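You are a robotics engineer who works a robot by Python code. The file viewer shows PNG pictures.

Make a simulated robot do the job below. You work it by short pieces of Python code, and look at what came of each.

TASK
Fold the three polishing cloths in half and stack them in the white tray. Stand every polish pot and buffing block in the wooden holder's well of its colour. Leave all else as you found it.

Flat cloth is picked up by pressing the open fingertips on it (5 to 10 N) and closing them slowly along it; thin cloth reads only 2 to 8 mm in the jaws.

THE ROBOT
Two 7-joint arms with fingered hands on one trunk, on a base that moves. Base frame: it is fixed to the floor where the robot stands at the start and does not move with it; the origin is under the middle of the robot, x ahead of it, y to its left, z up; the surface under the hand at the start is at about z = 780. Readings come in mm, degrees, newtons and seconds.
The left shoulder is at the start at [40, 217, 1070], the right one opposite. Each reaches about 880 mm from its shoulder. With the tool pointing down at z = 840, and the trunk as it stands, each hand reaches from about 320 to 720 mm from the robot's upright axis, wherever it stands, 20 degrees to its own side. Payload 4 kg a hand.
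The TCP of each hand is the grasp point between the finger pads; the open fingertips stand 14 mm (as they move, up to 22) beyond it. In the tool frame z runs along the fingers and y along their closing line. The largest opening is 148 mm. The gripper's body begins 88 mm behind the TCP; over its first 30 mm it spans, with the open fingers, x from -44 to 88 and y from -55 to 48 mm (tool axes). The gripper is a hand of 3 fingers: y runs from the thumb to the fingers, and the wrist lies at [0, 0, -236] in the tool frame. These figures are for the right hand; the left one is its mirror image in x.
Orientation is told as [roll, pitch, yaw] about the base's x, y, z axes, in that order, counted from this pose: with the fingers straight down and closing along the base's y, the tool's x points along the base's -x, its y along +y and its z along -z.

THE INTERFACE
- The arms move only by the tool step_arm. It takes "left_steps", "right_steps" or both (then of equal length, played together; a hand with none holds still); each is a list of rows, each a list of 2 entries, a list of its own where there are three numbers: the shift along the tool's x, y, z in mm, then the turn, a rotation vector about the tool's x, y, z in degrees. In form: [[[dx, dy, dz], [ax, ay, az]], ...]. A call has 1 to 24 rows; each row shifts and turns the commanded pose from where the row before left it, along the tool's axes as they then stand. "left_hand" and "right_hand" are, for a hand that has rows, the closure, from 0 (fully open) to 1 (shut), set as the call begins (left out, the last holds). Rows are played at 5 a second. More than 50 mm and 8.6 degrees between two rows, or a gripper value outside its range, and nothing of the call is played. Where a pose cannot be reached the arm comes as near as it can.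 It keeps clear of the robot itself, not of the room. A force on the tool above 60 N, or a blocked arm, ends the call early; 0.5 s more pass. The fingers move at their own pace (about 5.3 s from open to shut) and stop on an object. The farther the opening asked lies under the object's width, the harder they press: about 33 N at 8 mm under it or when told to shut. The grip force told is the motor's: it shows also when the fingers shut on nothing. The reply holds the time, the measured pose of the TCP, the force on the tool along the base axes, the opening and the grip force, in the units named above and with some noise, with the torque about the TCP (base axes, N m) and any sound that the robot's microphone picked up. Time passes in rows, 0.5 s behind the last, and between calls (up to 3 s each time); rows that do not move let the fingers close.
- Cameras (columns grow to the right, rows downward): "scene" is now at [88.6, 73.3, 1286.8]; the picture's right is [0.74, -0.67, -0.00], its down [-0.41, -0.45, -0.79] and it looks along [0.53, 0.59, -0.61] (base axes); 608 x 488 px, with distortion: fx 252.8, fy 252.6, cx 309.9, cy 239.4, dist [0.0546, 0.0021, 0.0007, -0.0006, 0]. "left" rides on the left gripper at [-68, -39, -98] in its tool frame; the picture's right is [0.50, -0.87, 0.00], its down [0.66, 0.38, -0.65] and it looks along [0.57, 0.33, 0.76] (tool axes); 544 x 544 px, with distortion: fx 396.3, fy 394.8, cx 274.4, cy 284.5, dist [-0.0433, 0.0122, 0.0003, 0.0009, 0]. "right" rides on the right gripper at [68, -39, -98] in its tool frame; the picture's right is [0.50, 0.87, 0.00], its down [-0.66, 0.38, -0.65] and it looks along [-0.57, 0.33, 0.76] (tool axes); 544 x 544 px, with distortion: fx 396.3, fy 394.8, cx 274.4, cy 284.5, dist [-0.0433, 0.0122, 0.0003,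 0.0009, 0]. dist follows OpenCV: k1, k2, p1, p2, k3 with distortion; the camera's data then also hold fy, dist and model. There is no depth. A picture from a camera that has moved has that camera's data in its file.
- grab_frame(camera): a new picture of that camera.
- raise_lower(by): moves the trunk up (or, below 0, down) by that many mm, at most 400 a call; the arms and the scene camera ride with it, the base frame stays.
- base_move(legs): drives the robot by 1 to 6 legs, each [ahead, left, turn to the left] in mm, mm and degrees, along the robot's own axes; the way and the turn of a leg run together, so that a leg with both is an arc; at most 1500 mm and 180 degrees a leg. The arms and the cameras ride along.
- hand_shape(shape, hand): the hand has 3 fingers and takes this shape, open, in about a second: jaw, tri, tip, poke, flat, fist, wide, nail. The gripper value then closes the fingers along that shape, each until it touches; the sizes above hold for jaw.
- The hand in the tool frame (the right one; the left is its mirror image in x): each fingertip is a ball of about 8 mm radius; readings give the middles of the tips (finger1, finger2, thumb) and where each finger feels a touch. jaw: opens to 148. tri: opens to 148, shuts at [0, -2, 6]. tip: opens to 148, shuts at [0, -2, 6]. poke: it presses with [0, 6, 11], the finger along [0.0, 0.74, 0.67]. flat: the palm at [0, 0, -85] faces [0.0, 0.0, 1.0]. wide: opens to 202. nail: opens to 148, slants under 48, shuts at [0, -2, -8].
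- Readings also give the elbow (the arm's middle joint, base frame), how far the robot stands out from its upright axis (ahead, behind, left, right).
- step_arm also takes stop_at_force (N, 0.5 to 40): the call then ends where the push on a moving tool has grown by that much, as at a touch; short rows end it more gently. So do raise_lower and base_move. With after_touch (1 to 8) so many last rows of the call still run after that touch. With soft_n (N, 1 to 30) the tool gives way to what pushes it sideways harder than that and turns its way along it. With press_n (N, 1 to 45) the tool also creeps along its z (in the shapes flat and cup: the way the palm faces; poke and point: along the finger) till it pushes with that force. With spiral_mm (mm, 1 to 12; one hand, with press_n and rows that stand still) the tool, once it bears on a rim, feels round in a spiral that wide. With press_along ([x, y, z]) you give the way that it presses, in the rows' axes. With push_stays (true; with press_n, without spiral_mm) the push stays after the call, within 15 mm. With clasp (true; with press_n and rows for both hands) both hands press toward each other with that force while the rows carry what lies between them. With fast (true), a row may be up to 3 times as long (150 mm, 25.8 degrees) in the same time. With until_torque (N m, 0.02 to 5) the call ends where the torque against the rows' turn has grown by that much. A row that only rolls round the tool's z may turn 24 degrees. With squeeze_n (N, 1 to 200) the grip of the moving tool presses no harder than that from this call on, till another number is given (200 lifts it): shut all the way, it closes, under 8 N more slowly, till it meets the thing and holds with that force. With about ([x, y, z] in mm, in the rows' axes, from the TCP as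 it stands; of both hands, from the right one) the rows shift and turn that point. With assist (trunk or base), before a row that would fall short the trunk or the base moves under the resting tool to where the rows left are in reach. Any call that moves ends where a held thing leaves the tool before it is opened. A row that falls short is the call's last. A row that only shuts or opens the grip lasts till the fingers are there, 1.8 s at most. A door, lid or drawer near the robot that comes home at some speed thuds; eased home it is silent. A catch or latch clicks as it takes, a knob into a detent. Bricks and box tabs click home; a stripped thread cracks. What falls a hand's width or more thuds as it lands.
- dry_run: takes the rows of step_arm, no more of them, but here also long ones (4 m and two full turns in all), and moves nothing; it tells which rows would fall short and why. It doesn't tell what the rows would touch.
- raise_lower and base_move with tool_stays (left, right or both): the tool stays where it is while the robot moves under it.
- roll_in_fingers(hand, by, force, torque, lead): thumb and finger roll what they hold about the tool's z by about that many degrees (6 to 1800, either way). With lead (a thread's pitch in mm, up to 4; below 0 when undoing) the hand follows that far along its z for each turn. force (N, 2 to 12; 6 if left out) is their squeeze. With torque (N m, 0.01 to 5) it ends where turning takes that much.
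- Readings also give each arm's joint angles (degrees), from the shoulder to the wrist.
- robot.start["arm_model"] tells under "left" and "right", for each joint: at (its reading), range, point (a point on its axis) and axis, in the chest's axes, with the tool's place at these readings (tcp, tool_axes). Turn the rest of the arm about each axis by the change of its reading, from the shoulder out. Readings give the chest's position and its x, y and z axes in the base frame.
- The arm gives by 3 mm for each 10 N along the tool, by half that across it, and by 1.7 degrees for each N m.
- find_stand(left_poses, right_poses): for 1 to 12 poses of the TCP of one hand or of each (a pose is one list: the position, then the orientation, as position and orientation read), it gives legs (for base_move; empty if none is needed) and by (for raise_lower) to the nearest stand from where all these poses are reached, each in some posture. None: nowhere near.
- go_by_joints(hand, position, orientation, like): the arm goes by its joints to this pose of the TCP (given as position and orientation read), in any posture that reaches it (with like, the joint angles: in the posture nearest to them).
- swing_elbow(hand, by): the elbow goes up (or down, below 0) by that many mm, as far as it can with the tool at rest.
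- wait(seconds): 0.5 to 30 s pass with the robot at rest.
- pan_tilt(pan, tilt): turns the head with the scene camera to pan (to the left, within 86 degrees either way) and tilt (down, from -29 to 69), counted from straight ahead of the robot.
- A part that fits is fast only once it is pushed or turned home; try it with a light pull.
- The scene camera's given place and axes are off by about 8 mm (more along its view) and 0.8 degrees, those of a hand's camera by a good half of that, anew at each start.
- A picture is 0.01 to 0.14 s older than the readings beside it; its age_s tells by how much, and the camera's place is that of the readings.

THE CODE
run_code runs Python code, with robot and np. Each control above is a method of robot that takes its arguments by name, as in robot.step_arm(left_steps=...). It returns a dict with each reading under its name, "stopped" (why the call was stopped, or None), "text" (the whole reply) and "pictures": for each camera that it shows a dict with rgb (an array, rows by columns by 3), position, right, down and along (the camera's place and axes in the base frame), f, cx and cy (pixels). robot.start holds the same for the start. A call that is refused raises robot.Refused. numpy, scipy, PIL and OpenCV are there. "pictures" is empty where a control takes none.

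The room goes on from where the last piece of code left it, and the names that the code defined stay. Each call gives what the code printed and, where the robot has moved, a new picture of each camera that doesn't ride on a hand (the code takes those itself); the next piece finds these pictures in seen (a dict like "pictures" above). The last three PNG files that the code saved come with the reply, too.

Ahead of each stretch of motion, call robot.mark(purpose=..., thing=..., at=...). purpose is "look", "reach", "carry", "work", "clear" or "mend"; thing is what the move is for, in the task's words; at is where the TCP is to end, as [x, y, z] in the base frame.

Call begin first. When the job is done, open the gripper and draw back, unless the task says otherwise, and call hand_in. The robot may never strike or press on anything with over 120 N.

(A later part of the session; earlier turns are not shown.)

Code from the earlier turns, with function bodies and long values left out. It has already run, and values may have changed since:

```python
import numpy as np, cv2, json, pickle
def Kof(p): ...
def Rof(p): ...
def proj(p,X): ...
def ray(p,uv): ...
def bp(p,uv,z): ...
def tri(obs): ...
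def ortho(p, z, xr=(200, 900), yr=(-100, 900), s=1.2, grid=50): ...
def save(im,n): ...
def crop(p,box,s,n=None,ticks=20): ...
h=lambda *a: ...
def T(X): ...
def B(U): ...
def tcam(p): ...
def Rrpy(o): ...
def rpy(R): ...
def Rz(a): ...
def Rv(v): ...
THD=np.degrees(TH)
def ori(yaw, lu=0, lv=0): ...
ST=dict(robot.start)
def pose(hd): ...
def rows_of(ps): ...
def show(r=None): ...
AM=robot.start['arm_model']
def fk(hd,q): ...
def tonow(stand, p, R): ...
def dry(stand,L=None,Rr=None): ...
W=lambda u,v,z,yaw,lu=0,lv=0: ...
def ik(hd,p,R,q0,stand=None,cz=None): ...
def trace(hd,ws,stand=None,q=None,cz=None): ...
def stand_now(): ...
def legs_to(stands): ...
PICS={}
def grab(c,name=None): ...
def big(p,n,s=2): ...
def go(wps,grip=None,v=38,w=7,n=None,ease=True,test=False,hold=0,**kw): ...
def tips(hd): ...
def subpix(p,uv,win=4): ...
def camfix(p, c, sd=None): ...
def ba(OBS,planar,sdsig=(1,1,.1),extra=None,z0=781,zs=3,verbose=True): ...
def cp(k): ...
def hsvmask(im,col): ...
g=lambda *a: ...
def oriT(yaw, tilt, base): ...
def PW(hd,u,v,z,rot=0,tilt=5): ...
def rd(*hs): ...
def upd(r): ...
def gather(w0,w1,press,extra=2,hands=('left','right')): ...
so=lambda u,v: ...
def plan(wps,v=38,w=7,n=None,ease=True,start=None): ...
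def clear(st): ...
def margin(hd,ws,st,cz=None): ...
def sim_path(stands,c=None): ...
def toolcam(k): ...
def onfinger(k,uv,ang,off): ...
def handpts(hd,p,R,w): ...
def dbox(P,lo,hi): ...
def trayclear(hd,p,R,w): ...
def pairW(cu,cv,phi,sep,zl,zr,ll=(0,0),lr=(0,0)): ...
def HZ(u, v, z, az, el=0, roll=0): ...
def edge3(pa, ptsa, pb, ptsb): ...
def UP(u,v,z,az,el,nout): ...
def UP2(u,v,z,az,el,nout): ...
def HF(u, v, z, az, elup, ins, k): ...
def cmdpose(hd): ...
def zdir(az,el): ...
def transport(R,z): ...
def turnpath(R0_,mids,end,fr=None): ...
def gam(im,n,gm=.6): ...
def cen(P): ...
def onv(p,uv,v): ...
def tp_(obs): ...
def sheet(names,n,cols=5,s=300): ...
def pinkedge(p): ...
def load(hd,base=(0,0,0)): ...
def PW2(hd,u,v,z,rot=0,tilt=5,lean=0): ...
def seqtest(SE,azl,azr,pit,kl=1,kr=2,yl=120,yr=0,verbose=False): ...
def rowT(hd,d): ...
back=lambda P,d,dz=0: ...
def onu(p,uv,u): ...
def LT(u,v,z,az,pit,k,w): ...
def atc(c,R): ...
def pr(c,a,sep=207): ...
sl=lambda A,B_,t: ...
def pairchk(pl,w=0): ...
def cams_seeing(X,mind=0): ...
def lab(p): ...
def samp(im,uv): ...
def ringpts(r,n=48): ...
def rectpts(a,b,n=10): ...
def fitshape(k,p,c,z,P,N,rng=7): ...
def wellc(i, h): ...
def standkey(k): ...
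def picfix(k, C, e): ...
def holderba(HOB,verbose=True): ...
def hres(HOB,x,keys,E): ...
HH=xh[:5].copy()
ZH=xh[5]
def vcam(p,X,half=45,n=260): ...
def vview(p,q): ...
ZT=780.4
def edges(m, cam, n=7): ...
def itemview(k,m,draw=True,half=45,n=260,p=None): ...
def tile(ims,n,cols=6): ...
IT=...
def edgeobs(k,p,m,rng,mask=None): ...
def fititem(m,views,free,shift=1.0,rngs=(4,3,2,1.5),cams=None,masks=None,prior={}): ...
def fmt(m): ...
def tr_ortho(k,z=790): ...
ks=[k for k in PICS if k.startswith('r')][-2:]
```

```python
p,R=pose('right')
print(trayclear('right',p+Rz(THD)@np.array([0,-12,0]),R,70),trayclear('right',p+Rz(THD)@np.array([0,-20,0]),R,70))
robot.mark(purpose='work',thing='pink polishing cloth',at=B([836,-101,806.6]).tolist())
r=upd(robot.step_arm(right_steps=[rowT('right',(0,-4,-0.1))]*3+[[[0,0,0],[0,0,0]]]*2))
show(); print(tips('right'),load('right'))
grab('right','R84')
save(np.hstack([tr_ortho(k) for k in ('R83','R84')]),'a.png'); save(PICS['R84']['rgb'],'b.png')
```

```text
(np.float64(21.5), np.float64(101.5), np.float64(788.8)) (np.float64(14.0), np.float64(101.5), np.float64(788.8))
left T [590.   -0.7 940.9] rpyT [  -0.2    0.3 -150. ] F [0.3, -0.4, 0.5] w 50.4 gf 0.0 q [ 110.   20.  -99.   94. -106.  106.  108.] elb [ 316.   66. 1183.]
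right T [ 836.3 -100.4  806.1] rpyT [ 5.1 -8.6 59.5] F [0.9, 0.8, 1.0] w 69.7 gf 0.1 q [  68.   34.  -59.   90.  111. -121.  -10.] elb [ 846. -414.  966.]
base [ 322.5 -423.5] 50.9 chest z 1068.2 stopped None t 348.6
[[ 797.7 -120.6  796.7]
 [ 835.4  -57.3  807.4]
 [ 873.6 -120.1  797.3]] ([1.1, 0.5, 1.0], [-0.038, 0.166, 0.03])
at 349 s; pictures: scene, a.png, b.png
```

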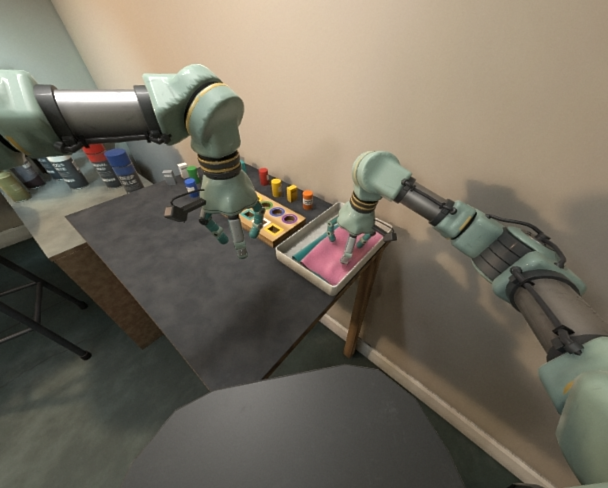

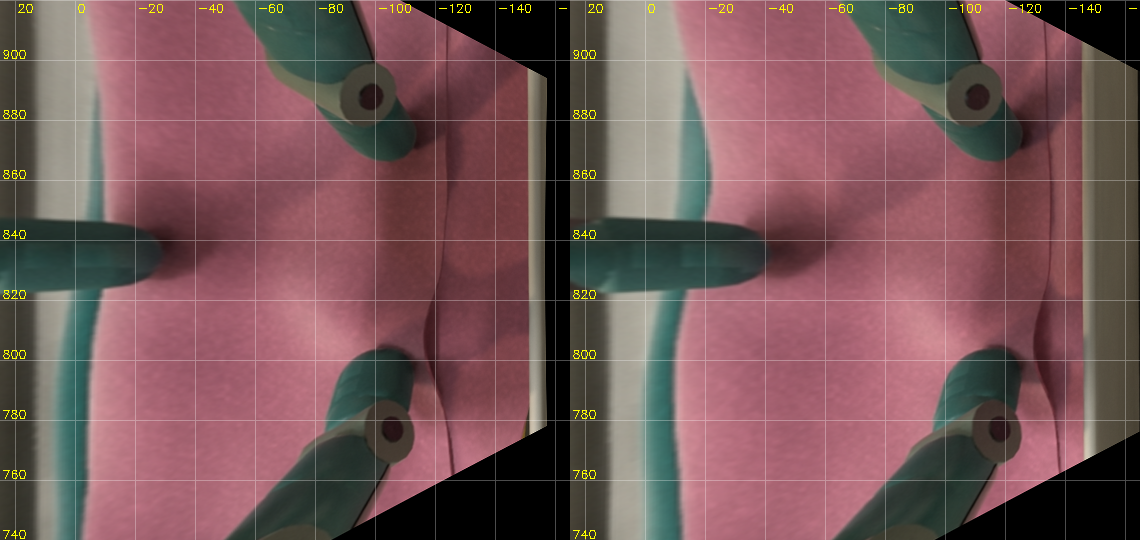

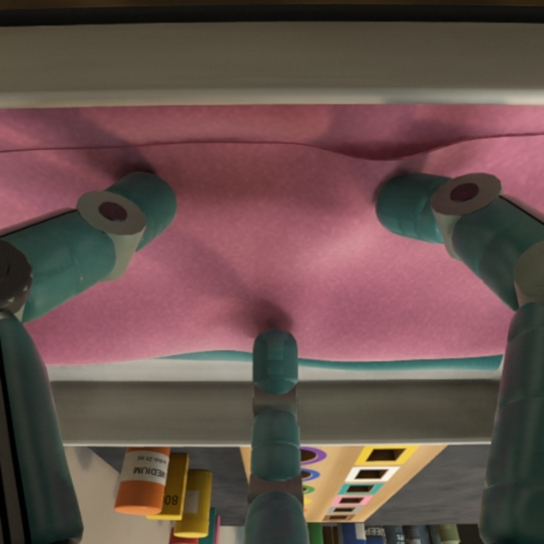

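```python
robot.mark(purpose='clear',thing='pink polishing cloth',at=B([825,-85,950]).tolist())
p,R=pose('right')
r=go({'right':[(p+np.array([0,0,25.]),R),W(825,-85,950,60,0,0)]},v=30)
show()
grab('right','R85'); grab('scene','S85')
save(ortho(tcam(cp('R85')),791,(680,1000),(-185,45),3,grid=20),'a.png'); save(PICS['R85']['rgb'],'b.png')
```

```text
["right joints allow a turn about the tool's z of: [210.0, -190.0]"]
left T [590.   -0.6 940.8] rpyT [  -0.2    0.3 -150. ] F [0.0, -0.3, 0.3] w 50.4 gf 0.2 q [ 110.   20.  -99.   94. -106.  106.  108.] elb [ 316.   66. 1184.]
right T [824.7 -85.1 949.9] rpyT [-0.3 -0.1 60.1] F [-0.2, 0.3, 0.7] w 70.0 gf 0.1 q [  94.   26.  -74.   75.  142. -138.    2.] elb [ 834. -355. 1104.]
base [ 322.5 -423.5] 50.9 chest z 1069.0 stopped None t 350.9
at 351 s; pictures: scene, a.png, b.png
```

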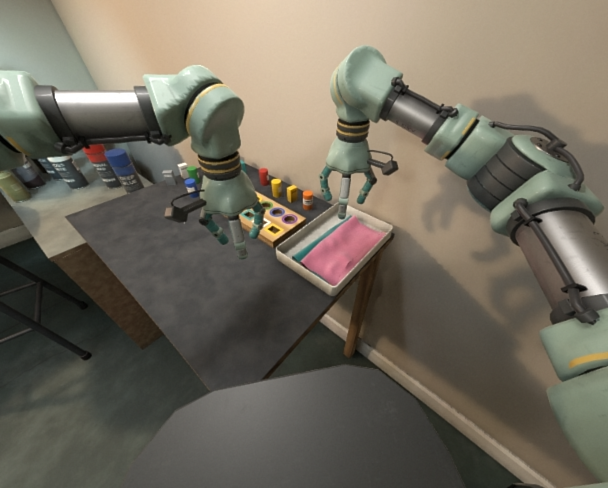

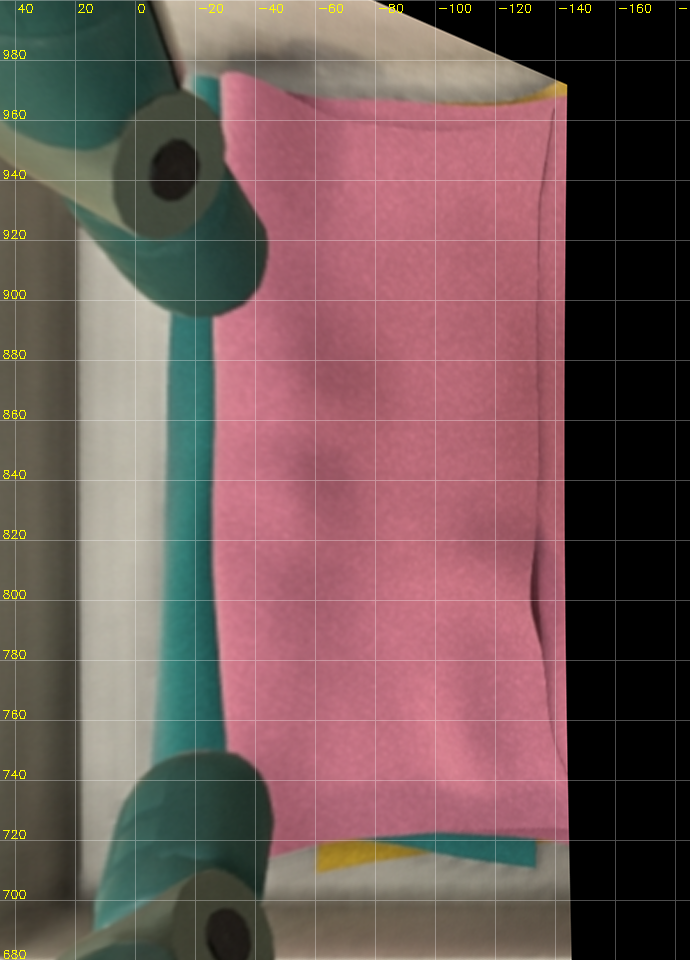

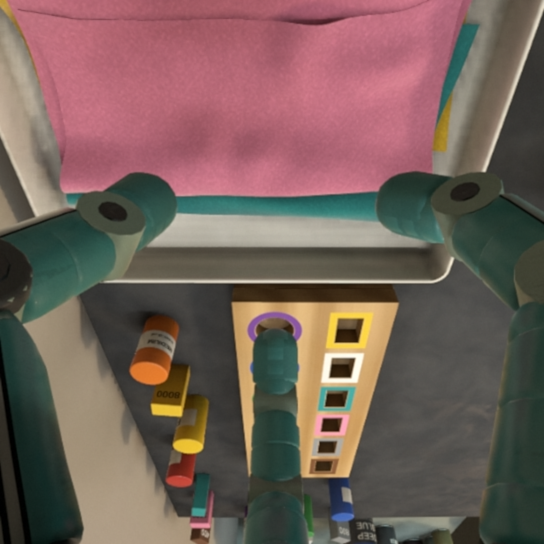

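```python
WELL=dict(purple=0,blue=1,green=2,ypot=3,orange=4,red=5,yblock=6,white=7,teal=8,pink=9,grey=10,brown=11)
IT['purple'].update(u=856,v=590)
def dist_item(m,P_):
    z0=m.get('z0',ZT);z1=z0+m['h'];d=P_[:,:2]-[m['u'],m['v']]
    if m['kind']=='pot': h=np.maximum(np.linalg.norm(d,axis=1)-16.4,0)
    else:
        l=np.abs(d@Rz(m['yaw'])[:2,:2]);h=np.linalg.norm(np.maximum(l-[15,10],0),axis=1)
    return np.hypot(h,np.maximum(P_[:,2]-z1,0))
def gpose(u,v,ztip,Y,lu=0,lv=0):
    # pose with the middle of the three tips at (u,v,ztip)
    R=ori(Y,lu,lv);return B([u,v,ztip])-R[:,2]*6,R
def hclear(p,R,w,items,skip=None):
    P_,r=handpts('left',p,R,w)
    o={k:round(float((dist_item(m,P_)-r).min()),1) for k,m in items.items() if k!=skip}
    k=min(o,key=o.get) if o else None
    return (k,o.get(k)),round(float((1003-P_[:,0]-r).min()),1)
ORDER=['red','orange','ypot','green','blue','purple','brown','grey','pink','teal','white','yblock']
def placed(k):
    m=dict(IT[k]);c=wellc(WELL[k],HH);m.update(u=c[0],v=c[1],z0=786.5)
    if m['kind']=='block': m['yaw']=90+HH[2]
    return m
items={k:dict(m) for k,m in IT.items()}
for k in ORDER:
    m=items[k];print('---',k,round(m['u']),round(m['v']),m.get('yaw'))
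    if m['kind']=='pot': Ys=[90,105,120,135,150,165]
    else: Ys=sorted({round((m['yaw']-150+60*i)%360,1) for i in range(6)});Ys=[y for y in Ys if 20<y<235]
    for Y in Ys:
        out=[]
        for lu in ((0,-5,-8,-12) if m['u']>900 else (0,)):
            out.append((lu,hclear(*gpose(m['u'],m['v'],ZT+m['h']-12,Y,lu),54,items,k)))
        print(Y,out)
    items[k]=placed(k);m=items[k]
    print(' place',[(Y,hclear(*gpose(m['u'],m['v'],786.5+m['h']-12,Y,0),46,items,k)[0]) for Y in ([90,105,120,135,150] if m['kind']=='pot' else [60,120,180])])
```

```text
--- red 941 345 None
90 [(0, (('ypot', 25.5), -7.1)), (-5, (('ypot', 24.9), -2.6)), (-8, (('ypot', 24.5), 0.4)), (-12, (('ypot', 24.0), 4.5))]
105 [(0, (('ypot', 22.1), -5.1)), (-5, (('ypot', 21.3), -0.6)), (-8, (('ypot', 20.8), 2.3)), (-12, (('ypot', 20.1), 6.4))]
120 [(0, (('ypot', 25.0), -0.3)), (-5, (('ypot', 24.0), 5.2)), (-8, (('ypot', 23.5), 8.1)), (-12, (('ypot', 22.7), 12.1))]
135 [(0, (('ypot', 33.0), -0.3)), (-5, (('ypot', 32.0), 14.5)), (-8, (('ypot', 31.4), 17.3)), (-12, (('ypot', 30.7), 21.2))]
150 [(0, (('ypot', 43.9), -0.3)), (-5, (('ypot', 43.0), 20.8)), (-8, (('ypot', 42.5), 29.2)), (-12, (('ypot', 41.7), 33.0))]
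165 [(0, (('teal', 52.3), -0.3)), (-5, (('teal', 52.1), 14.5)), (-8, (('teal', 52.0), 17.3)), (-12, (('teal', 51.9), 21.2))]
 place [(90, ('blue', 70.7)), (105, ('blue', 68.0)), (120, ('blue', 70.4)), (135, ('blue', 77.1)), (150, ('ypot', 79.9))]
--- orange 934 121 None
90 [(0, (('yblock', 13.9), 0.4)), (-5, (('yblock', 13.2), 4.9)), (-8, (('yblock', 12.9), 7.8)), (-12, (('yblock', 12.6), 12.0))]
105 [(0, (('yblock', 23.1), 2.4)), (-5, (('yblock', 23.0), 6.9)), (-8, (('yblock', 22.9), 9.8)), (-12, (('yblock', 22.9), 13.9))]
120 [(0, (('yblock', 34.1), 7.2)), (-5, (('yblock', 34.1), 12.7)), (-8, (('yblock', 34.3), 15.6)), (-12, (('yblock', 34.4), 19.6))]
135 [(0, (('yblock', 24.4), 7.2)), (-5, (('yblock', 24.2), 21.9)), (-8, (('yblock', 24.2), 24.8)), (-12, (('yblock', 24.2), 28.7))]
150 [(0, (('yblock', 13.9), 7.2)), (-5, (('yblock', 14.1), 28.3)), (-8, (('yblock', 14.2), 36.7)), (-12, (('yblock', 14.3), 40.5))]
165 [(0, (('yblock', 7.0), 7.2)), (-5, (('yblock', 7.6), 21.9)), (-8, (('yblock', 7.9), 24.8)), (-12, (('yblock', 8.4), 28.7))]
 place [(90, ('red', 1.8)), (105, ('red', 12.5)), (120, ('red', 22.0)), (135, ('red', 12.9)), (150, ('red', 2.3))]
--- ypot 918 253 None
90 [(0, (('yblock', 17.0), 16.4)), (-5, (('yblock', 17.4), 20.9)), (-8, (('yblock', 17.7), 23.8)), (-12, (('yblock', 18.0), 27.9))]
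105 [(0, (('yblock', 7.0), 18.4)), (-5, (('yblock', 7.3), 22.9)), (-8, (('yblock', 7.5), 25.8)), (-12, (('yblock', 7.8), 29.9))]
120 [(0, (('yblock', 2.0), 23.2)), (-5, (('yblock', 2.0), 28.7)), (-8, (('yblock', 2.0), 31.6)), (-12, (('yblock', 2.0), 35.6))]
135 [(0, (('yblock', 4.3), 23.2)), (-5, (('yblock', 4.6), 37.9)), (-8, (('yblock', 4.8), 40.7)), (-12, (('yblock', 5.1), 44.6))]
150 [(0, (('yblock', 8.9), 23.2)), (-5, (('yblock', 9.8), 44.3)), (-8, (('yblock', 10.2), 52.7)), (-12, (('yblock', 10.7), 56.5))]
165 [(0, (('yblock', 16.1), 23.2)), (-5, (('yblock', 17.1), 37.9)), (-8, (('yblock', 17.6), 40.7)), (-12, (('yblock', 18.3), 44.6))]
 place [(90, ('orange', 2.1)), (105, ('orange', 12.5)), (120, ('orange', 22.0)), (135, ('orange', 12.9)), (150, ('orange', 2.5))]
--- green 775 545 None
90 [(0, (('white', 7.8), 159.6))]
105 [(0, (('grey', 14.0), 161.6))]
120 [(0, (('grey', 14.4), 166.4))]
135 [(0, (('white', 17.7), 166.4))]
150 [(0, (('white', 7.5), 166.4))]
165 [(0, (('white', 0.7), 166.4))]
 place [(90, ('ypot', 2.1)), (105, ('ypot', 12.5)), (120, ('ypot', 22.0)), (135, ('ypot', 12.9)), (150, ('ypot', 2.5))]
--- blue 721 466 None
90 [(0, (('grey', 63.4), 212.8))]
105 [(0, (('grey', 73.5), 214.8))]
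120 [(0, (('red', 84.4), 219.6))]
135 [(0, (('red', 73.0), 219.6))]
150 [(0, (('red', 64.8), 219.6))]
165 [(0, (('grey', 58.9), 219.6))]
 place [(90, ('green', 2.1)), (105, ('green', 12.5)), (120, ('green', 22.0)), (135, ('green', 12.9)), (150, ('green', 2.6))]
--- purple 856 590 None
90 [(0, (('white', 39.2), 78.2))]
105 [(0, (('white', 28.3), 80.2))]
120 [(0, (('white', 20.2), 85.0))]
135 [(0, (('white', 17.1), 85.0))]
150 [(0, (('white', 17.0), 85.0))]
165 [(0, (('white', 22.3), 85.0))]
 place [(90, ('blue', 1.8)), (105, ('blue', 12.5)), (120, ('blue', 22.0)), (135, ('blue', 12.9)), (150, ('blue', 2.2))]
--- brown 965 600 -55
35 [(0, (('pink', 38.7), -63.8)), (-5, (('pink', 37.8), -53.9)), (-8, (('pink', 37.2), -47.7)), (-12, (('pink', 36.3), -39.1))]
95 [(0, (('pink', 14.2), -30.6)), (-5, (('pink', 13.7), -26.1)), (-8, (('pink', 13.3), -23.2)), (-12, (('pink', 12.9), -19.1))]
155 [(0, (('pink', 38.7), -24.0)), (-5, (('pink', 37.8), -2.9)), (-8, (('pink', 37.2), 1.3)), (-12, (('pink', 36.3), 5.1))]
215 [(0, (('pink', 14.2), -30.6)), (-5, (('pink', 13.7), -26.1)), (-8, (('pink', 13.3), -23.2)), (-12, (('pink', 12.9), -19.1))]
 place [(60, ('red', 9.7)), (120, ('red', 9.2)), (180, ('red', 9.7))]
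--- grey 710 594 -39.762411913876065
50.2 [(0, (('white', 23.7), 195.8))]
110.2 [(0, (('white', -3.2), 227.5))]
170.2 [(0, (('white', 23.7), 230.8))]
230.2 [(0, (('white', -3.2), 227.5))]
 place [(60, ('brown', -9.1)), (120, ('orange', 9.3)), (180, ('brown', -9.1))]
--- pink 938 524 3.938941201922817
33.9 [(0, (('teal', 10.1), -36.6)), (-5, (('teal', 9.2), -26.7)), (-8, (('teal', 8.7), -20.4)), (-12, (('teal', 8.1), -11.9))]
93.9 [(0, (('teal', -2.3), -3.4)), (-5, (('teal', -1.4), 1.2)), (-8, (('teal', -1.0), 4.1)), (-12, (('teal', -0.6), 8.2))]
153.9 [(0, (('teal', 10.1), 3.3)), (-5, (('teal', 9.2), 24.4)), (-8, (('teal', 8.7), 29.5)), (-12, (('teal', 8.1), 33.3))]
213.9 [(0, (('teal', -2.3), -3.4)), (-5, (('teal', -1.4), 1.2)), (-8, (('teal', -1.0), 4.1)), (-12, (('teal', -0.6), 8.2))]
 place [(60, ('grey', -8.7)), (120, ('ypot', 9.3)), (180, ('grey', -8.7))]
--- teal 932 466 80.43438487902266
50.4 [(0, (('red', 72.8), -26.2)), (-5, (('red', 69.1), -16.3)), (-8, (('red', 67.1), -10.2)), (-12, (('red', 64.8), -1.7))]
110.4 [(0, (('red', 85.6), 5.5)), (-5, (('red', 81.6), 10.0)), (-8, (('red', 79.2), 12.9)), (-12, (('red', 75.9), 16.9))]
170.4 [(0, (('red', 72.8), 8.6)), (-5, (('red', 69.1), 19.7)), (-8, (('red', 67.1), 22.5)), (-12, (('red', 64.8), 26.5))]
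230.4 [(0, (('red', 85.6), 5.5)), (-5, (('red', 77.7), 10.0)), (-8, (('red', 73.0), 12.9)), (-12, (('red', 66.8), 16.9))]
 place [(60, ('pink', -8.8)), (120, ('green', 9.3)), (180, ('pink', -8.8))]
--- white 772 605 -6.9492386081847215
23.1 [(0, (('red', 159.7), 129.1))]
83.1 [(0, (('brown', 167.8), 161.7))]
143.1 [(0, (('red', 159.7), 168.6))]
203.1 [(0, (('brown', 167.8), 162.2))]
 place [(60, ('teal', -9.1)), (120, ('blue', 9.1)), (180, ('teal', -9.1))]
--- yblock 931 190 -5.9693092486265025
24.0 [(0, (('green', 32.1), -29.5)), (-5, (('green', 26.9), -19.6)), (-8, (('green', 23.4), -13.4)), (-12, (('green', 19.0), -4.8))]
84.0 [(0, (('blue', 52.1), 3.6)), (-5, (('blue', 47.9), 8.2)), (-8, (('blue', 45.2), 11.1)), (-12, (('blue', 41.4), 15.2))]
144.0 [(0, (('green', 32.1), 10.1)), (-5, (('green', 26.9), 31.2)), (-8, (('green', 23.4), 34.6)), (-12, (('green', 19.0), 38.4))]
204.0 [(0, (('blue', 52.1), 3.6)), (-5, (('blue', 47.9), 8.2)), (-8, (('blue', 45.2), 11.1)), (-12, (('blue', 41.4), 15.2))]
 place [(60, ('white', -9.1)), (120, ('purple', 9.3)), (180, ('white', -9.1))]
at 351 s; pictures: none, as the robot has not moved
```

```python
print(AM['left']['range'])
SD=(190,270,-60)
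print(clear(SD),sim_path([(150,-300,20),(100,-50,-20),SD]),legs_to([(150,-300,20),(100,-50,-20),SD]))
for cand in ([(190,-300,15),(130,0,-35),SD],[(150,-250,0),SD],[(140,-200,-5),SD],[(130,-150,-15),SD],[(170,-330,25),(130,-60,-25),SD]):
    print(cand,sim_path(cand)[0])
PL=dict(red=(150,-6,135),orange=(135,-5,120),ypot=(165,0,120),green=(125,0,120),blue=(120,0,120),purple=(120,0,120),brown=(155,-12,120),grey=(170.2,0,120),pink=(153.9,-5,240),teal=(110.4,-8,120),white=(203.1,0,120),yblock=(204,-8,120))
def seq(k):
    m=IT[k];Y,lu,Y2=PL[k];p,R=gpose(m['u'],m['v'],ZT+m['h']-12,Y,lu);c=wellc(WELL[k],HH)
    R2=Rz(Y2-Y)@R;p2=B([c[0],c[1],786.5+m['h']-12])-R2[:,2]*6;up=np.array([0,0,75.])
    return [(p+up,R),(p,R),(p2+up,R2),(p2,R2)]
q=np.array(ST['left_joint angles'])
for k in ORDER:
    print(k);s=seq(k);q=trace('left',[s[1],s[2],s[3]],SD,q)
```

```text
[[-66.0, 170.0], [-23.0, 147.0], [-147.0, 147.0], [2.0, 144.0], [-164.0, 164.0], [-164.0, 164.0], [-172.0, 172.0]]
(3, 102) (array([ 3, 24]), array([190., 270., -60.])) [[-69.7, 203.1, -30.9], [-51.0, 255.2, -40.0], [-139.6, 309.2, -40.0]]
[(190, -300, 15), (130, 0, -35), (190, 270, -60)] [ 3 10]
[(150, -250, 0), (190, 270, -60)] [ 3 23]
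[(140, -200, -5), (190, 270, -60)] [ 3 18]
[(130, -150, -15), (190, 270, -60)] [ 3 22]
[(170, -330, 25), (130, -60, -25), (190, 270, -60)] [ 3 24]
red
left [941. 345. 831.] q [ 100.   96. -100.   84. -128.  104.   76.] err 0.0 elb [ 709.  533. 1065.] wr [ 916.  345. 1065.]
left [820. 369. 912.] q [  92.  110.  -77.  113. -133.  125.   64.] err 0.0 elb [ 653.  604. 1074.] wr [ 797.  375. 1146.]
left [820. 369. 837.] q [  97.  112.  -94.  115. -131.  109.   73.] err 0.0 elb [ 646.  610. 1055.] wr [ 797.  375. 1071.]
orange
left [933. 121. 830.] q [  91.   67.  -93.   70. -126.  104.   76.] err 0.0 elb [ 762.  356. 1072.] wr [ 913.  121. 1065.]
left [821. 315. 911.] q [  89.  102.  -75.  113. -132.  125.   56.] err 0.0 elb [ 686.  566. 1079.] wr [ 801.  320. 1146.]
left [821. 315. 836.] q [  90.  104.  -90.  114. -127.  106.   67.] err 0.0 elb [ 681.  573. 1071.] wr [ 801.  320. 1071.]
ypot
left [918. 253. 831.] q [  88.   85.  -89.   81. -125.  108.   97.] err 0.0 elb [ 740.  469. 1070.] wr [ 918.  253. 1066.]
left [822. 261. 912.] q [  94.   92.  -79.  106. -134.  131.   57.] err 0.0 elb [ 720.  512. 1078.] wr [ 822.  261. 1147.]
left [822. 261. 837.] q [  89.   94.  -89.  108. -125.  110.   69.] err 0.0 elb [ 716.  520. 1072.] wr [ 822.  261. 1073.]
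green
left [775. 545. 831.] q [  85.  133.  -91.  109. -120.  103.   39.] err 0.0 elb [ 532.  682. 1088.] wr [ 775.  545. 1067.]
left [822. 207. 912.] q [  98.   84.  -84.  103. -133.  129.   62.] err 0.0 elb [ 740.  466. 1083.] wr [ 822.  207. 1148.]
left [822. 207. 837.] q [  89.   86.  -89.  104. -125.  110.   73.] err 0.0 elb [ 738.  473. 1071.] wr [ 822.  207. 1073.]
blue
left [721. 466. 832.] q [  86.  131.  -90.  127. -123.  105.   53.] err 0.0 elb [ 541.  679. 1084.] wr [ 721.  466. 1067.]
left [822. 153. 913.] q [ 100.   76.  -88.   98. -131.  126.   67.] err 0.0 elb [ 754.  418. 1092.] wr [ 822.  153. 1149.]
left [822. 153. 838.] q [  89.   77.  -89.   99. -126.  110.   76.] err 0.0 elb [ 753.  424. 1070.] wr [ 822.  153. 1074.]
purple
left [856. 590. 831.] q [  83.  124.  -91.   84. -117.  102.   18.] err 0.0 elb [ 585.  655. 1091.] wr [ 856.  590. 1067.]
left [822.  99. 912.] q [  97.   68.  -86.   91. -131.  126.   69.] err 0.0 elb [ 760.  366. 1095.] wr [ 823.   99. 1148.]
left [822.  99. 837.] q [  86.   69.  -85.   93. -128.  112.   77.] err 0.0 elb [ 761.  371. 1064.] wr [ 822.   99. 1073.]
brown
left [964. 600. 824.] q [  94.  114.  -94.   64. -121.   92.   48.] err 0.0 elb [ 636.  619. 1059.] wr [ 915.  600. 1055.]
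left [754. 369. 905.] q [  91.  120.  -76.  131. -124.  112.   64.] err 0.0 elb [ 601.  646. 1075.] wr [ 714.  397. 1136.]
left [754. 369. 830.] q [  95.  122.  -95.  133. -129.   99.   71.] err 0.0 elb [ 595.  650. 1053.] wr [ 714.  397. 1061.]
grey
left [710. 594. 824.] q [  90.  146.  -92.  115. -125.  107.   76.] err 0.0 elb [ 454.  704. 1069.] wr [ 710.  594. 1060.]
left [755. 315. 905.] q [  87.  104.  -74.  123. -126.  126.   65.] err 0.0 elb [ 678.  576. 1082.] wr [ 755.  315. 1141.]
left [755. 315. 830.] q [  88.  105.  -89.  125. -124.  107.   75.] err 0.0 elb [ 673.  581. 1074.] wr [ 755.  314. 1066.]
pink
left [937. 524. 825.] q [  89.  111.  -92.   74. -121.   99.   57.] err 0.0 elb [ 650.  606. 1072.] wr [ 917.  524. 1059.]
left [756. 260. 906.] q [   6.   82.   15.  120. -161.  164.  166.] err 0.1 elb [ 727.  494. 1030.] wr [ 754.  239. 1140.]
left [756. 260. 831.] q [  -4.   73.   18.  122. -164.  155.  171.] err 0.0 elb [712. 500. 972.] wr [ 754.  239. 1065.]
teal
left [932. 466. 825.] q [ -52.   68.   71.   85. -152.  122.   10.] err 0.0 elb [656. 588. 993.] wr [ 899.  466. 1058.]
left [755. 206. 906.] q [ -60.   95.   72.  124. -134.  126.   83.] err 0.0 elb [ 736.  476. 1092.] wr [ 723.  201. 1139.]
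left [755. 206. 831.] q [ -66.   94.   63.  125. -133.  109.   94.] err 0.0 elb [ 735.  480. 1079.] wr [ 723.  201. 1064.]
white
left [772. 605. 825.] q [ -66.   43.   91.  101. -161.  143.   78.] err 0.0 elb [517. 673. 970.] wr [ 772.  605. 1061.]
left [756. 153. 906.] q [ -66.  103.   75.  112. -122.  118.   85.] err 0.0 elb [ 749.  430. 1108.] wr [ 756.  153. 1142.]
left [756. 153. 831.] q [ -66.  103.   61.  114. -118.  100.   94.] err 0.0 elb [ 750.  430. 1101.] wr [ 756.  153. 1067.]
yblock
left [930. 190. 825.] q [ -66.  104.   56.   83. -118.   92.  152.] err 0.0 elb [ 752.  424. 1101.] wr [ 897.  190. 1058.]
left [756. 100. 906.] q [ -54.  107.   58.  111. -110.   97.   96.] err 0.0 elb [ 749.  411. 1138.] wr [ 753.  132. 1139.]
left [756. 100. 831.] q [ -63.  107.   56.  112. -112.   85.  102.] err 0.0 elb [ 754.  407. 1114.] wr [ 753.  132. 1064.]
at 351 s; pictures: none, as the robot has not moved
```

```python
PL['pink']=(213.9,-9,120)
import io,contextlib
for SD in [(170,270,-60),(170,300,-55),(170,320,-50),(165,330,-60),(165,350,-45)]:
    q=np.array([100,96,-100,84,-128,104,76.]);Q=[];E=[];EL=[]
    for k in ORDER:
        for p,R in seq(k):
            q,e,pts=ik('left',p,R,q,SD);Q.append(q);E.append(e);EL.append(pts[3])
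    Q=np.array(Q);EL=np.array(EL);print(SD,clear(SD),'err',max(E).round(1),Q.min(0).round(),Q.max(0).round(),'elb v max',EL[EL[:,1].argmax()].round())
save(crop(PICS['S85'],(0,120,220,240),4),'a.png'); save(crop(PICS['S85'],(260,190,410,310),6),'b.png')
print({k:v for k,v in ST.items() if 'stand' in k})
```

```text
(170, 270, -60) (23, 115) err 0.0 [  74.   64. -101.   55. -141.   93.    9.] [ 105.  143.  -73.  128. -118.  131.  143.] elb v max [ 452.  701. 1061.]
(170, 300, -55) (16, 93) err 0.0 [  75.   49. -101.   49. -139.   91.   15.] [ 108.  133.  -71.  128. -117.  128.  142.] elb v max [ 473.  741. 1068.]
(170, 320, -50) (10, 79) err 0.1 [  79.   34. -101.   31. -137.   90.   16.] [ 106.  124.  -70.  126. -116.  129.  140.] elb v max [ 493.  769. 1075.]
(165, 330, -60) (28, 76) err 0.0 [  75.   52. -103.   47. -140.   93.   18.] [ 109.  137.  -73.  128. -118.  129.  143.] elb v max [ 480.  752. 1059.]
(165, 350, -45) (11, 63) err 15.4 [  84.   18. -102.   11. -139.   91.   17.] [ 107.  111.  -74.  121. -116.  130.  135.] elb v max [ 518.  796. 1075.]
{'stands out': [640.0, 280.0, 380.0, 430.0]}
at 351 s; pictures: a.png, b.png
```

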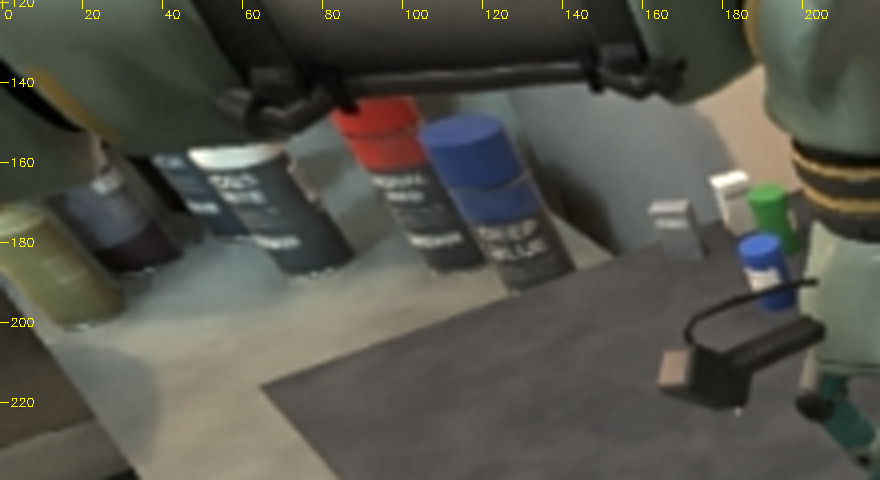

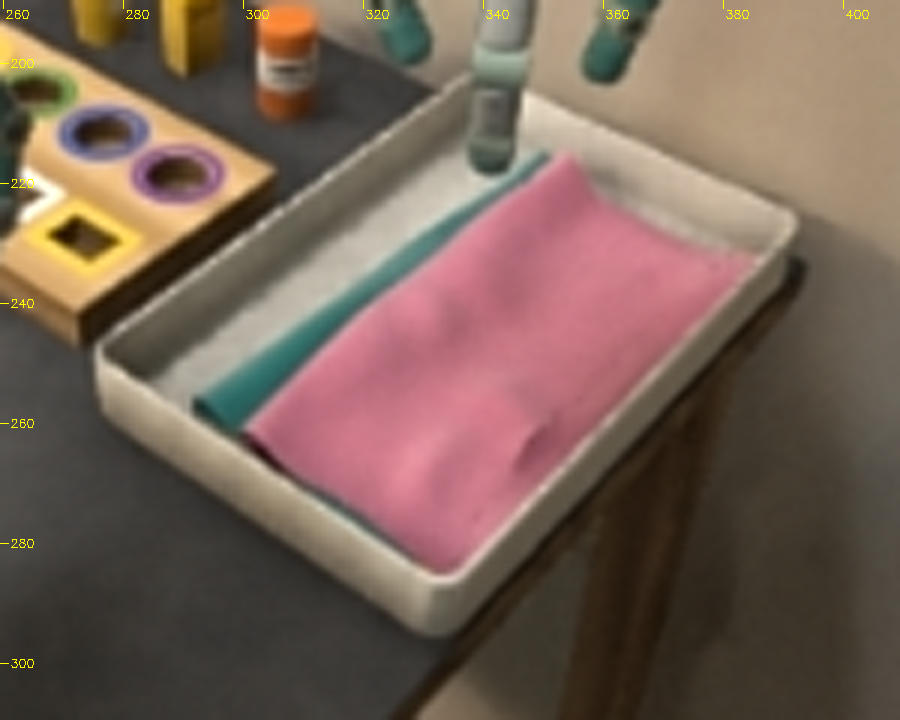

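```python
SD=(165,300,-58)
path=[(150,-290,15),(110,-30,-22),SD]
c0=stand_now()
print(sim_path(path), sim_path(path[1:],path[0]), clear(c0))
L_=legs_to(path);print(L_)
b=B([SD[0],SD[1],0]);rel=Rz(-ST['robot x, y, heading'][2])@(pose('left')[0]-np.r_[ST['robot x, y, heading'][:2],0])
end=b+Rz(SD[2]+THD)@rel;print(T(end))
assert sim_path(path)[0][1]>15 and sim_path(path[1:],path[0])[0][0]>15
robot.mark(purpose='reach',thing='red polish pot',at=end.tolist())
r=upd(robot.base_move(legs=L_));print(r['text']);show()
r=upd(robot.pan_tilt(pan=62,tilt=42))
grab('scene','S86');grab('left','L86');save(PICS['L86']['rgb'],'a.png')
```

```text
(array([25, 24]), array([165., 300., -58.])) (array([25, 39]), array([165., 300., -58.])) (40, 24)
[[-73.3, 209.2, -35.9], [-56.8, 261.6, -37.0], [-172.8, 292.9, -36.0]]
[478.5 -90.  940.8]
clock: 358.5
left_position: [495.4, 37.9, 940.7]
left_orientation: [-0.2, 0.3, 118.6]
left_contact_force: [-0.7, 0.0, 0.3]
left_torque: [-0.01, -0.1, 0.0]
left_grip_width: 50.4
left_grip_force: 0.0
left_shape: jaw
left_fingertips: [[-29.3, 15.5, 5.4], [28.3, 16.3, 6.0], [0.4, -33.2, 5.7]]
left_joint angles: [109.5, 20.2, -98.7, 93.6, -105.8, 105.4, 107.7]
left_elbow: [569.0, 310.0, 1184.0]
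right_position: [405.1, -195.0, 951.0]
right_orientation: [-0.3, -0.2, -31.3]
right_contact_force: [0.1, 0.1, 0.9]
right_torque: [-0.03, 0.01, 0.0]
right_grip_width: 70.0
right_grip_force: 0.0
right_shape: jaw
right_fingertips: [[36.7, 20.6, 6.0], [-36.5, 22.2, 6.2], [-0.6, -42.7, 5.2]]
right_joint angles: [94.4, 26.5, -74.2, 75.2, 141.5, -138.3, 2.2]
right_elbow: [135.0, -198.9, 1104.0]
the trunk leant on something, up to 29 N
trunk travel left (down, up): [-239.0, 266.0]
robot x, y, heading: [82.2, 316.3, -40.8]
stands out: [640.0, 280.0, 380.0, 430.0]
chest position: [83.9, 312.7, 1069.0]
chest axes: [[0.7575, -0.6528, -0.0051], [0.6528, 0.7575, -0.0001], [0.0039, -0.0032, 1.0]]
head pan, tilt: [-10.1, 41.9]
stops so far: 1
stopped in leg 3: the robot was blocked (trunk on something outside, ahead, 0.76 m up); the commanded pose is now the measured one
left T [487.8 -94.2 940.7] rpyT [ -0.2   0.3 103.3] F [-0.7, 0.0, 0.3] w 50.4 gf 0.0 q [ 110.   20.  -99.   94. -106.  105.  108.] elb [ 631.  149. 1184.]
right T [ 339.3 -295.   951. ] rpyT [ -0.3  -0.2 -46.6] F [0.1, 0.1, 0.9] w 70.0 gf 0.0 q [  94.   26.  -74.   75.  142. -138.    2.] elb [  78. -227. 1104.]
base [162.7 283.4] -56.1 chest z 1069.0 stopped stopped in leg 3: the robot was blocked (trunk on something outside, ahead, 0.76 m up); the commanded pose is now the measured one t 358.5
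at 360 s; pictures: scene, a.png
```

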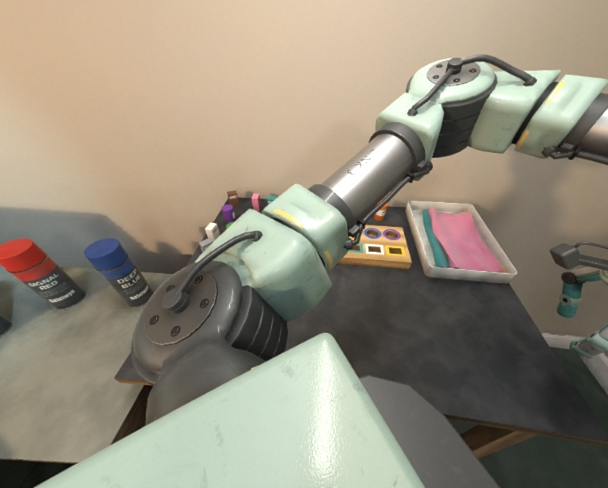

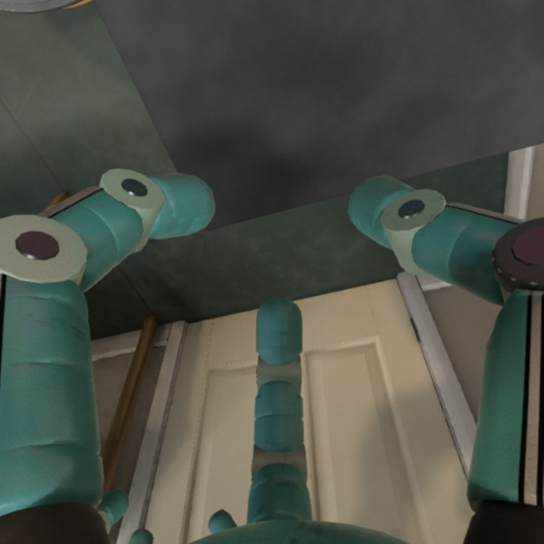

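```python
def clear(st):
    c=np.vstack([np.c_[np.full(30,s*212),np.linspace(-147,147,30)] for s in (1,-1)]+[np.c_[np.linspace(-212,212,40),np.full(40,s*147)] for s in (1,-1)])
    c=c@Rz(st[2])[:2,:2].T+np.array(st[:2])
    db=lambda p,lo,hi:np.linalg.norm(np.maximum(np.maximum(np.array(lo)-p,p-np.array(hi)),0),axis=-1)
    o=np.array(st[:2],float)
    return round(db(c,(402,-168),(1003,642)).min()),round(min(db(o,(432,-140),(480,-92)),db(o,(432,565),(480,615)))-280)
print(clear(stand_now()))
for SD in [(142,283,-56),(142,295,-58),(148,295,-62)]:
    q=np.array([100,96,-100,84,-128,104,76.]);Q=[];E=[];EL=[]
    for k in ORDER:
        for p,R in seq(k):
            q,e,pts=ik('left',p,R,q,SD);Q.append(q);E.append(e);EL.append(pts[3])
    Q=np.array(Q);EL=np.array(EL);print(SD,clear(SD),'err',max(E).round(1),Q.min(0).round(),Q.max(0).round(),'elb v max',EL[EL[:,1].argmax()].round())
p=cp('S86');im=p['rgb'].copy()
def pl_(X,col):
    for x,y in proj(p,B(np.array(X,float))): cv2.circle(im,(int(round(x)),int(round(y))),1,col,-1)
pl_([[404,v,780.4] for v in range(-167,641,15)],(255,0,0));pl_([[u,-167,780.4] for u in range(404,1000,15)],(255,0,0))
pl_([[*wellc(i,HH),ZH] for i in range(12)],(0,255,0))
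pl_([[701,25,817],[701,-163,817],[987,25,817],[987,-163,817]],(0,0,255))
save(cv2.resize(im,None,fx=2,fy=2,interpolation=cv2.INTER_CUBIC),'a.png');save(crop(PICS['S86'],(390,190,530,290),7),'b.png')
```

```text
(0, 110)
(142, 283, -56) (20, 125) err 0.0 [  73.   49. -101.   39. -139.   89.    7.] [ 109.  132.  -70.  122. -114.  129.  136.] elb v max [ 460.  717. 1074.]
(142, 295, -58) (23, 116) err 0.0 [  73.   51. -102.   40. -140.   90.    9.] [ 109.  134.  -71.  123. -116.  129.  137.] elb v max [ 462.  722. 1068.]
(148, 295, -62) (25, 112) err 0.0 [  73.   60. -102.   49. -141.   92.    9.] [ 107.  141.  -73.  125. -119.  131.  139.] elb v max [ 457.  712. 1059.]
at 360 s; pictures: a.png, b.png
```

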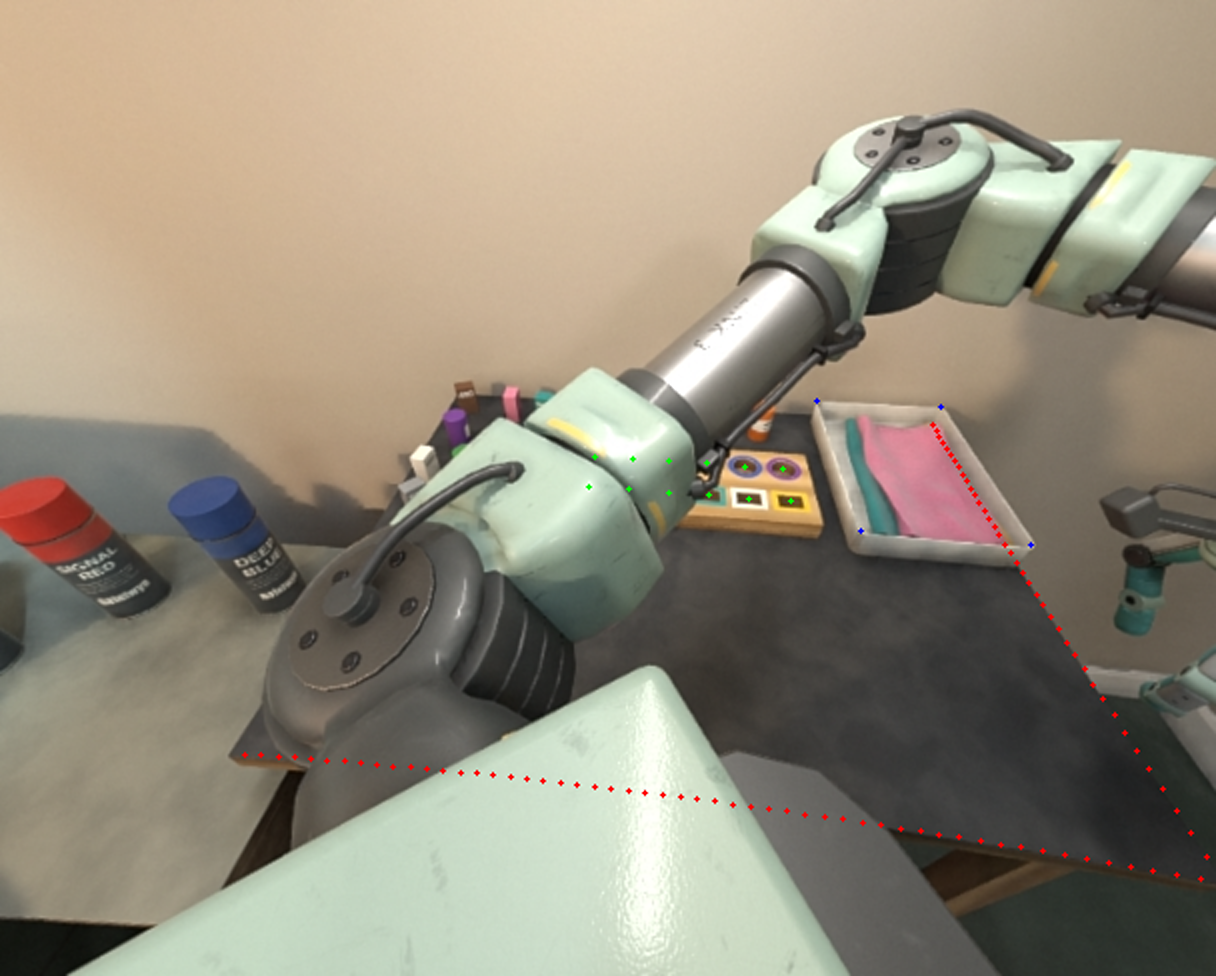

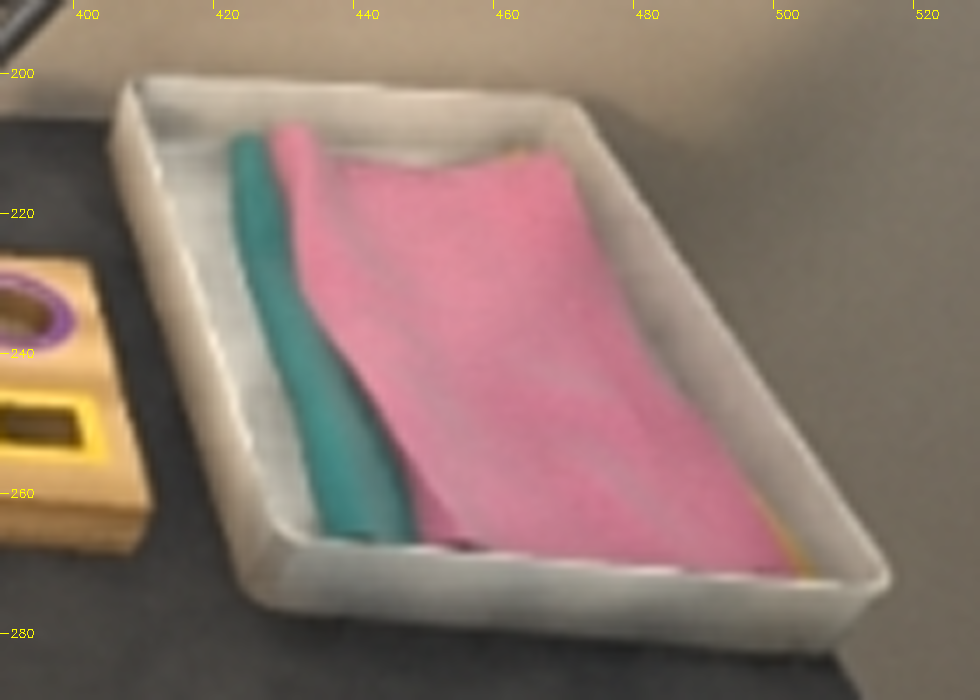

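```python
SD=(148,295,-62)
print(sim_path([SD]),legs_to([SD]))
rel=Rz(-ST['robot x, y, heading'][2])@(pose('left')[0]-np.r_[ST['robot x, y, heading'][:2],0]);end=B([SD[0],SD[1],0])+Rz(SD[2]+THD)@rel
robot.mark(purpose='mend',thing='trunk clear of the table edge',at=end.tolist())
r=upd(robot.base_move(legs=legs_to([SD])));print([l for l in r['text'].split('\n') if not l.startswith(('left','right'))]);show();print(clear(stand_now()))
```

```text
(array([  0, 110]), array([148., 295., -62.])) [[-17.7, -6.4, -5.9]]
['clock: 362.1', 'trunk travel left (down, up): [-239.0, 266.0]', 'robot x, y, heading: [64.1, 325.1, -46.3]', 'stands out: [640.0, 280.0, 380.0, 430.0]', 'chest position: [66.7, 319.6, 1069.0]', 'chest axes: [[0.6879, -0.7258, -0.0056], [0.7258, 0.6879, 0.0001], [0.0038, -0.0041, 1.0]]', 'head pan, tilt: [62.0, 41.9]', 'stops so far: 1']
left T [ 433.7 -113.8  940.3] rpyT [-0.2  0.3 97.6] F [-0.5, 0.1, 0.4] w 50.4 gf 0.0 q [ 110.   20.  -99.   94. -106.  105.  108.] elb [ 601.  115. 1183.]
right T [ 265.8 -298.5  950.5] rpyT [ -0.3  -0.1 -52.3] F [0.4, 0.2, 0.6] w 70.0 gf 0.1 q [  94.   26.  -74.   75.  142. -138.    2.] elb [  12. -205. 1104.]
base [147.6 296.7] -61.6 chest z 1069.0 stopped None t 362.1
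(24, 111)
at 362 s; pictures: scene
```

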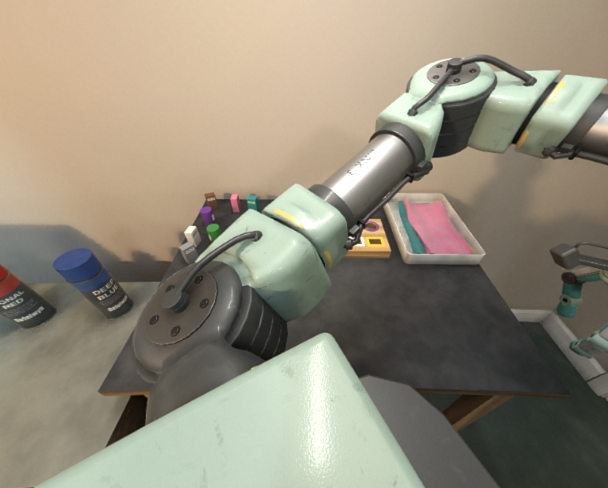

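```python
def up(P_,dz,du=0,dv=0): return (P_[0]+B([du,dv,dz]),P_[1])
k='red';m=IT[k];Y,lu,Y2=PL[k]
G=gpose(m['u'],m['v'],ZT+m['h']-12,Y,lu)
wp=[W(760,200,935,130,-3),up(G,62,-22,-12),up(G,38)]
go({'left':wp},v=46,test=True)
pl=plan({'left':wp},46)['left'];print(min(hclear(p,R,54,IT)[0][1] for p,R in pl),min(hclear(p,R,54,IT)[1] for p,R in pl))
robot.mark(purpose='reach',thing='red polish pot',at=G[0].tolist())
r=go({'left':wp},grip={'left':1-54/148},v=46,squeeze_n=10)
show();grab('left','L87');save(cv2.resize(PICS['L87']['rgb'],None,fx=1.6,fy=1.6,interpolation=cv2.INTER_CUBIC),'a.png')
tile([itemview('L87',IT[x],n=400) for x in ('red','ypot')],'b.png',2)
```

```text
17 rows: ok
20.6 25.0
["left joints allow a turn about the tool's z of: [230.0, -100.0]", 'stops so far: 1']
left T [940.5 345.2 868. ] rpyT [ -3.    5.3 149.7] F [0.2, 0.3, 0.8] w 54.3 gf 0.0 q [ 121.   91. -113.   72. -134.  114.   65.] elb [ 689.  514. 1071.]
right T [ 266.4 -297.7  951.1] rpyT [ -0.4  -0.1 -52.3] F [0.4, -0.2, 1.0] w 70.0 gf 0.0 q [  94.   26.  -74.   75.  141. -138.    2.] elb [  12. -204. 1103.]
base [147.7 296.6] -61.6 chest z 1069.0 stopped None t 366.6
at 367 s; pictures: scene, a.png, b.png
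```

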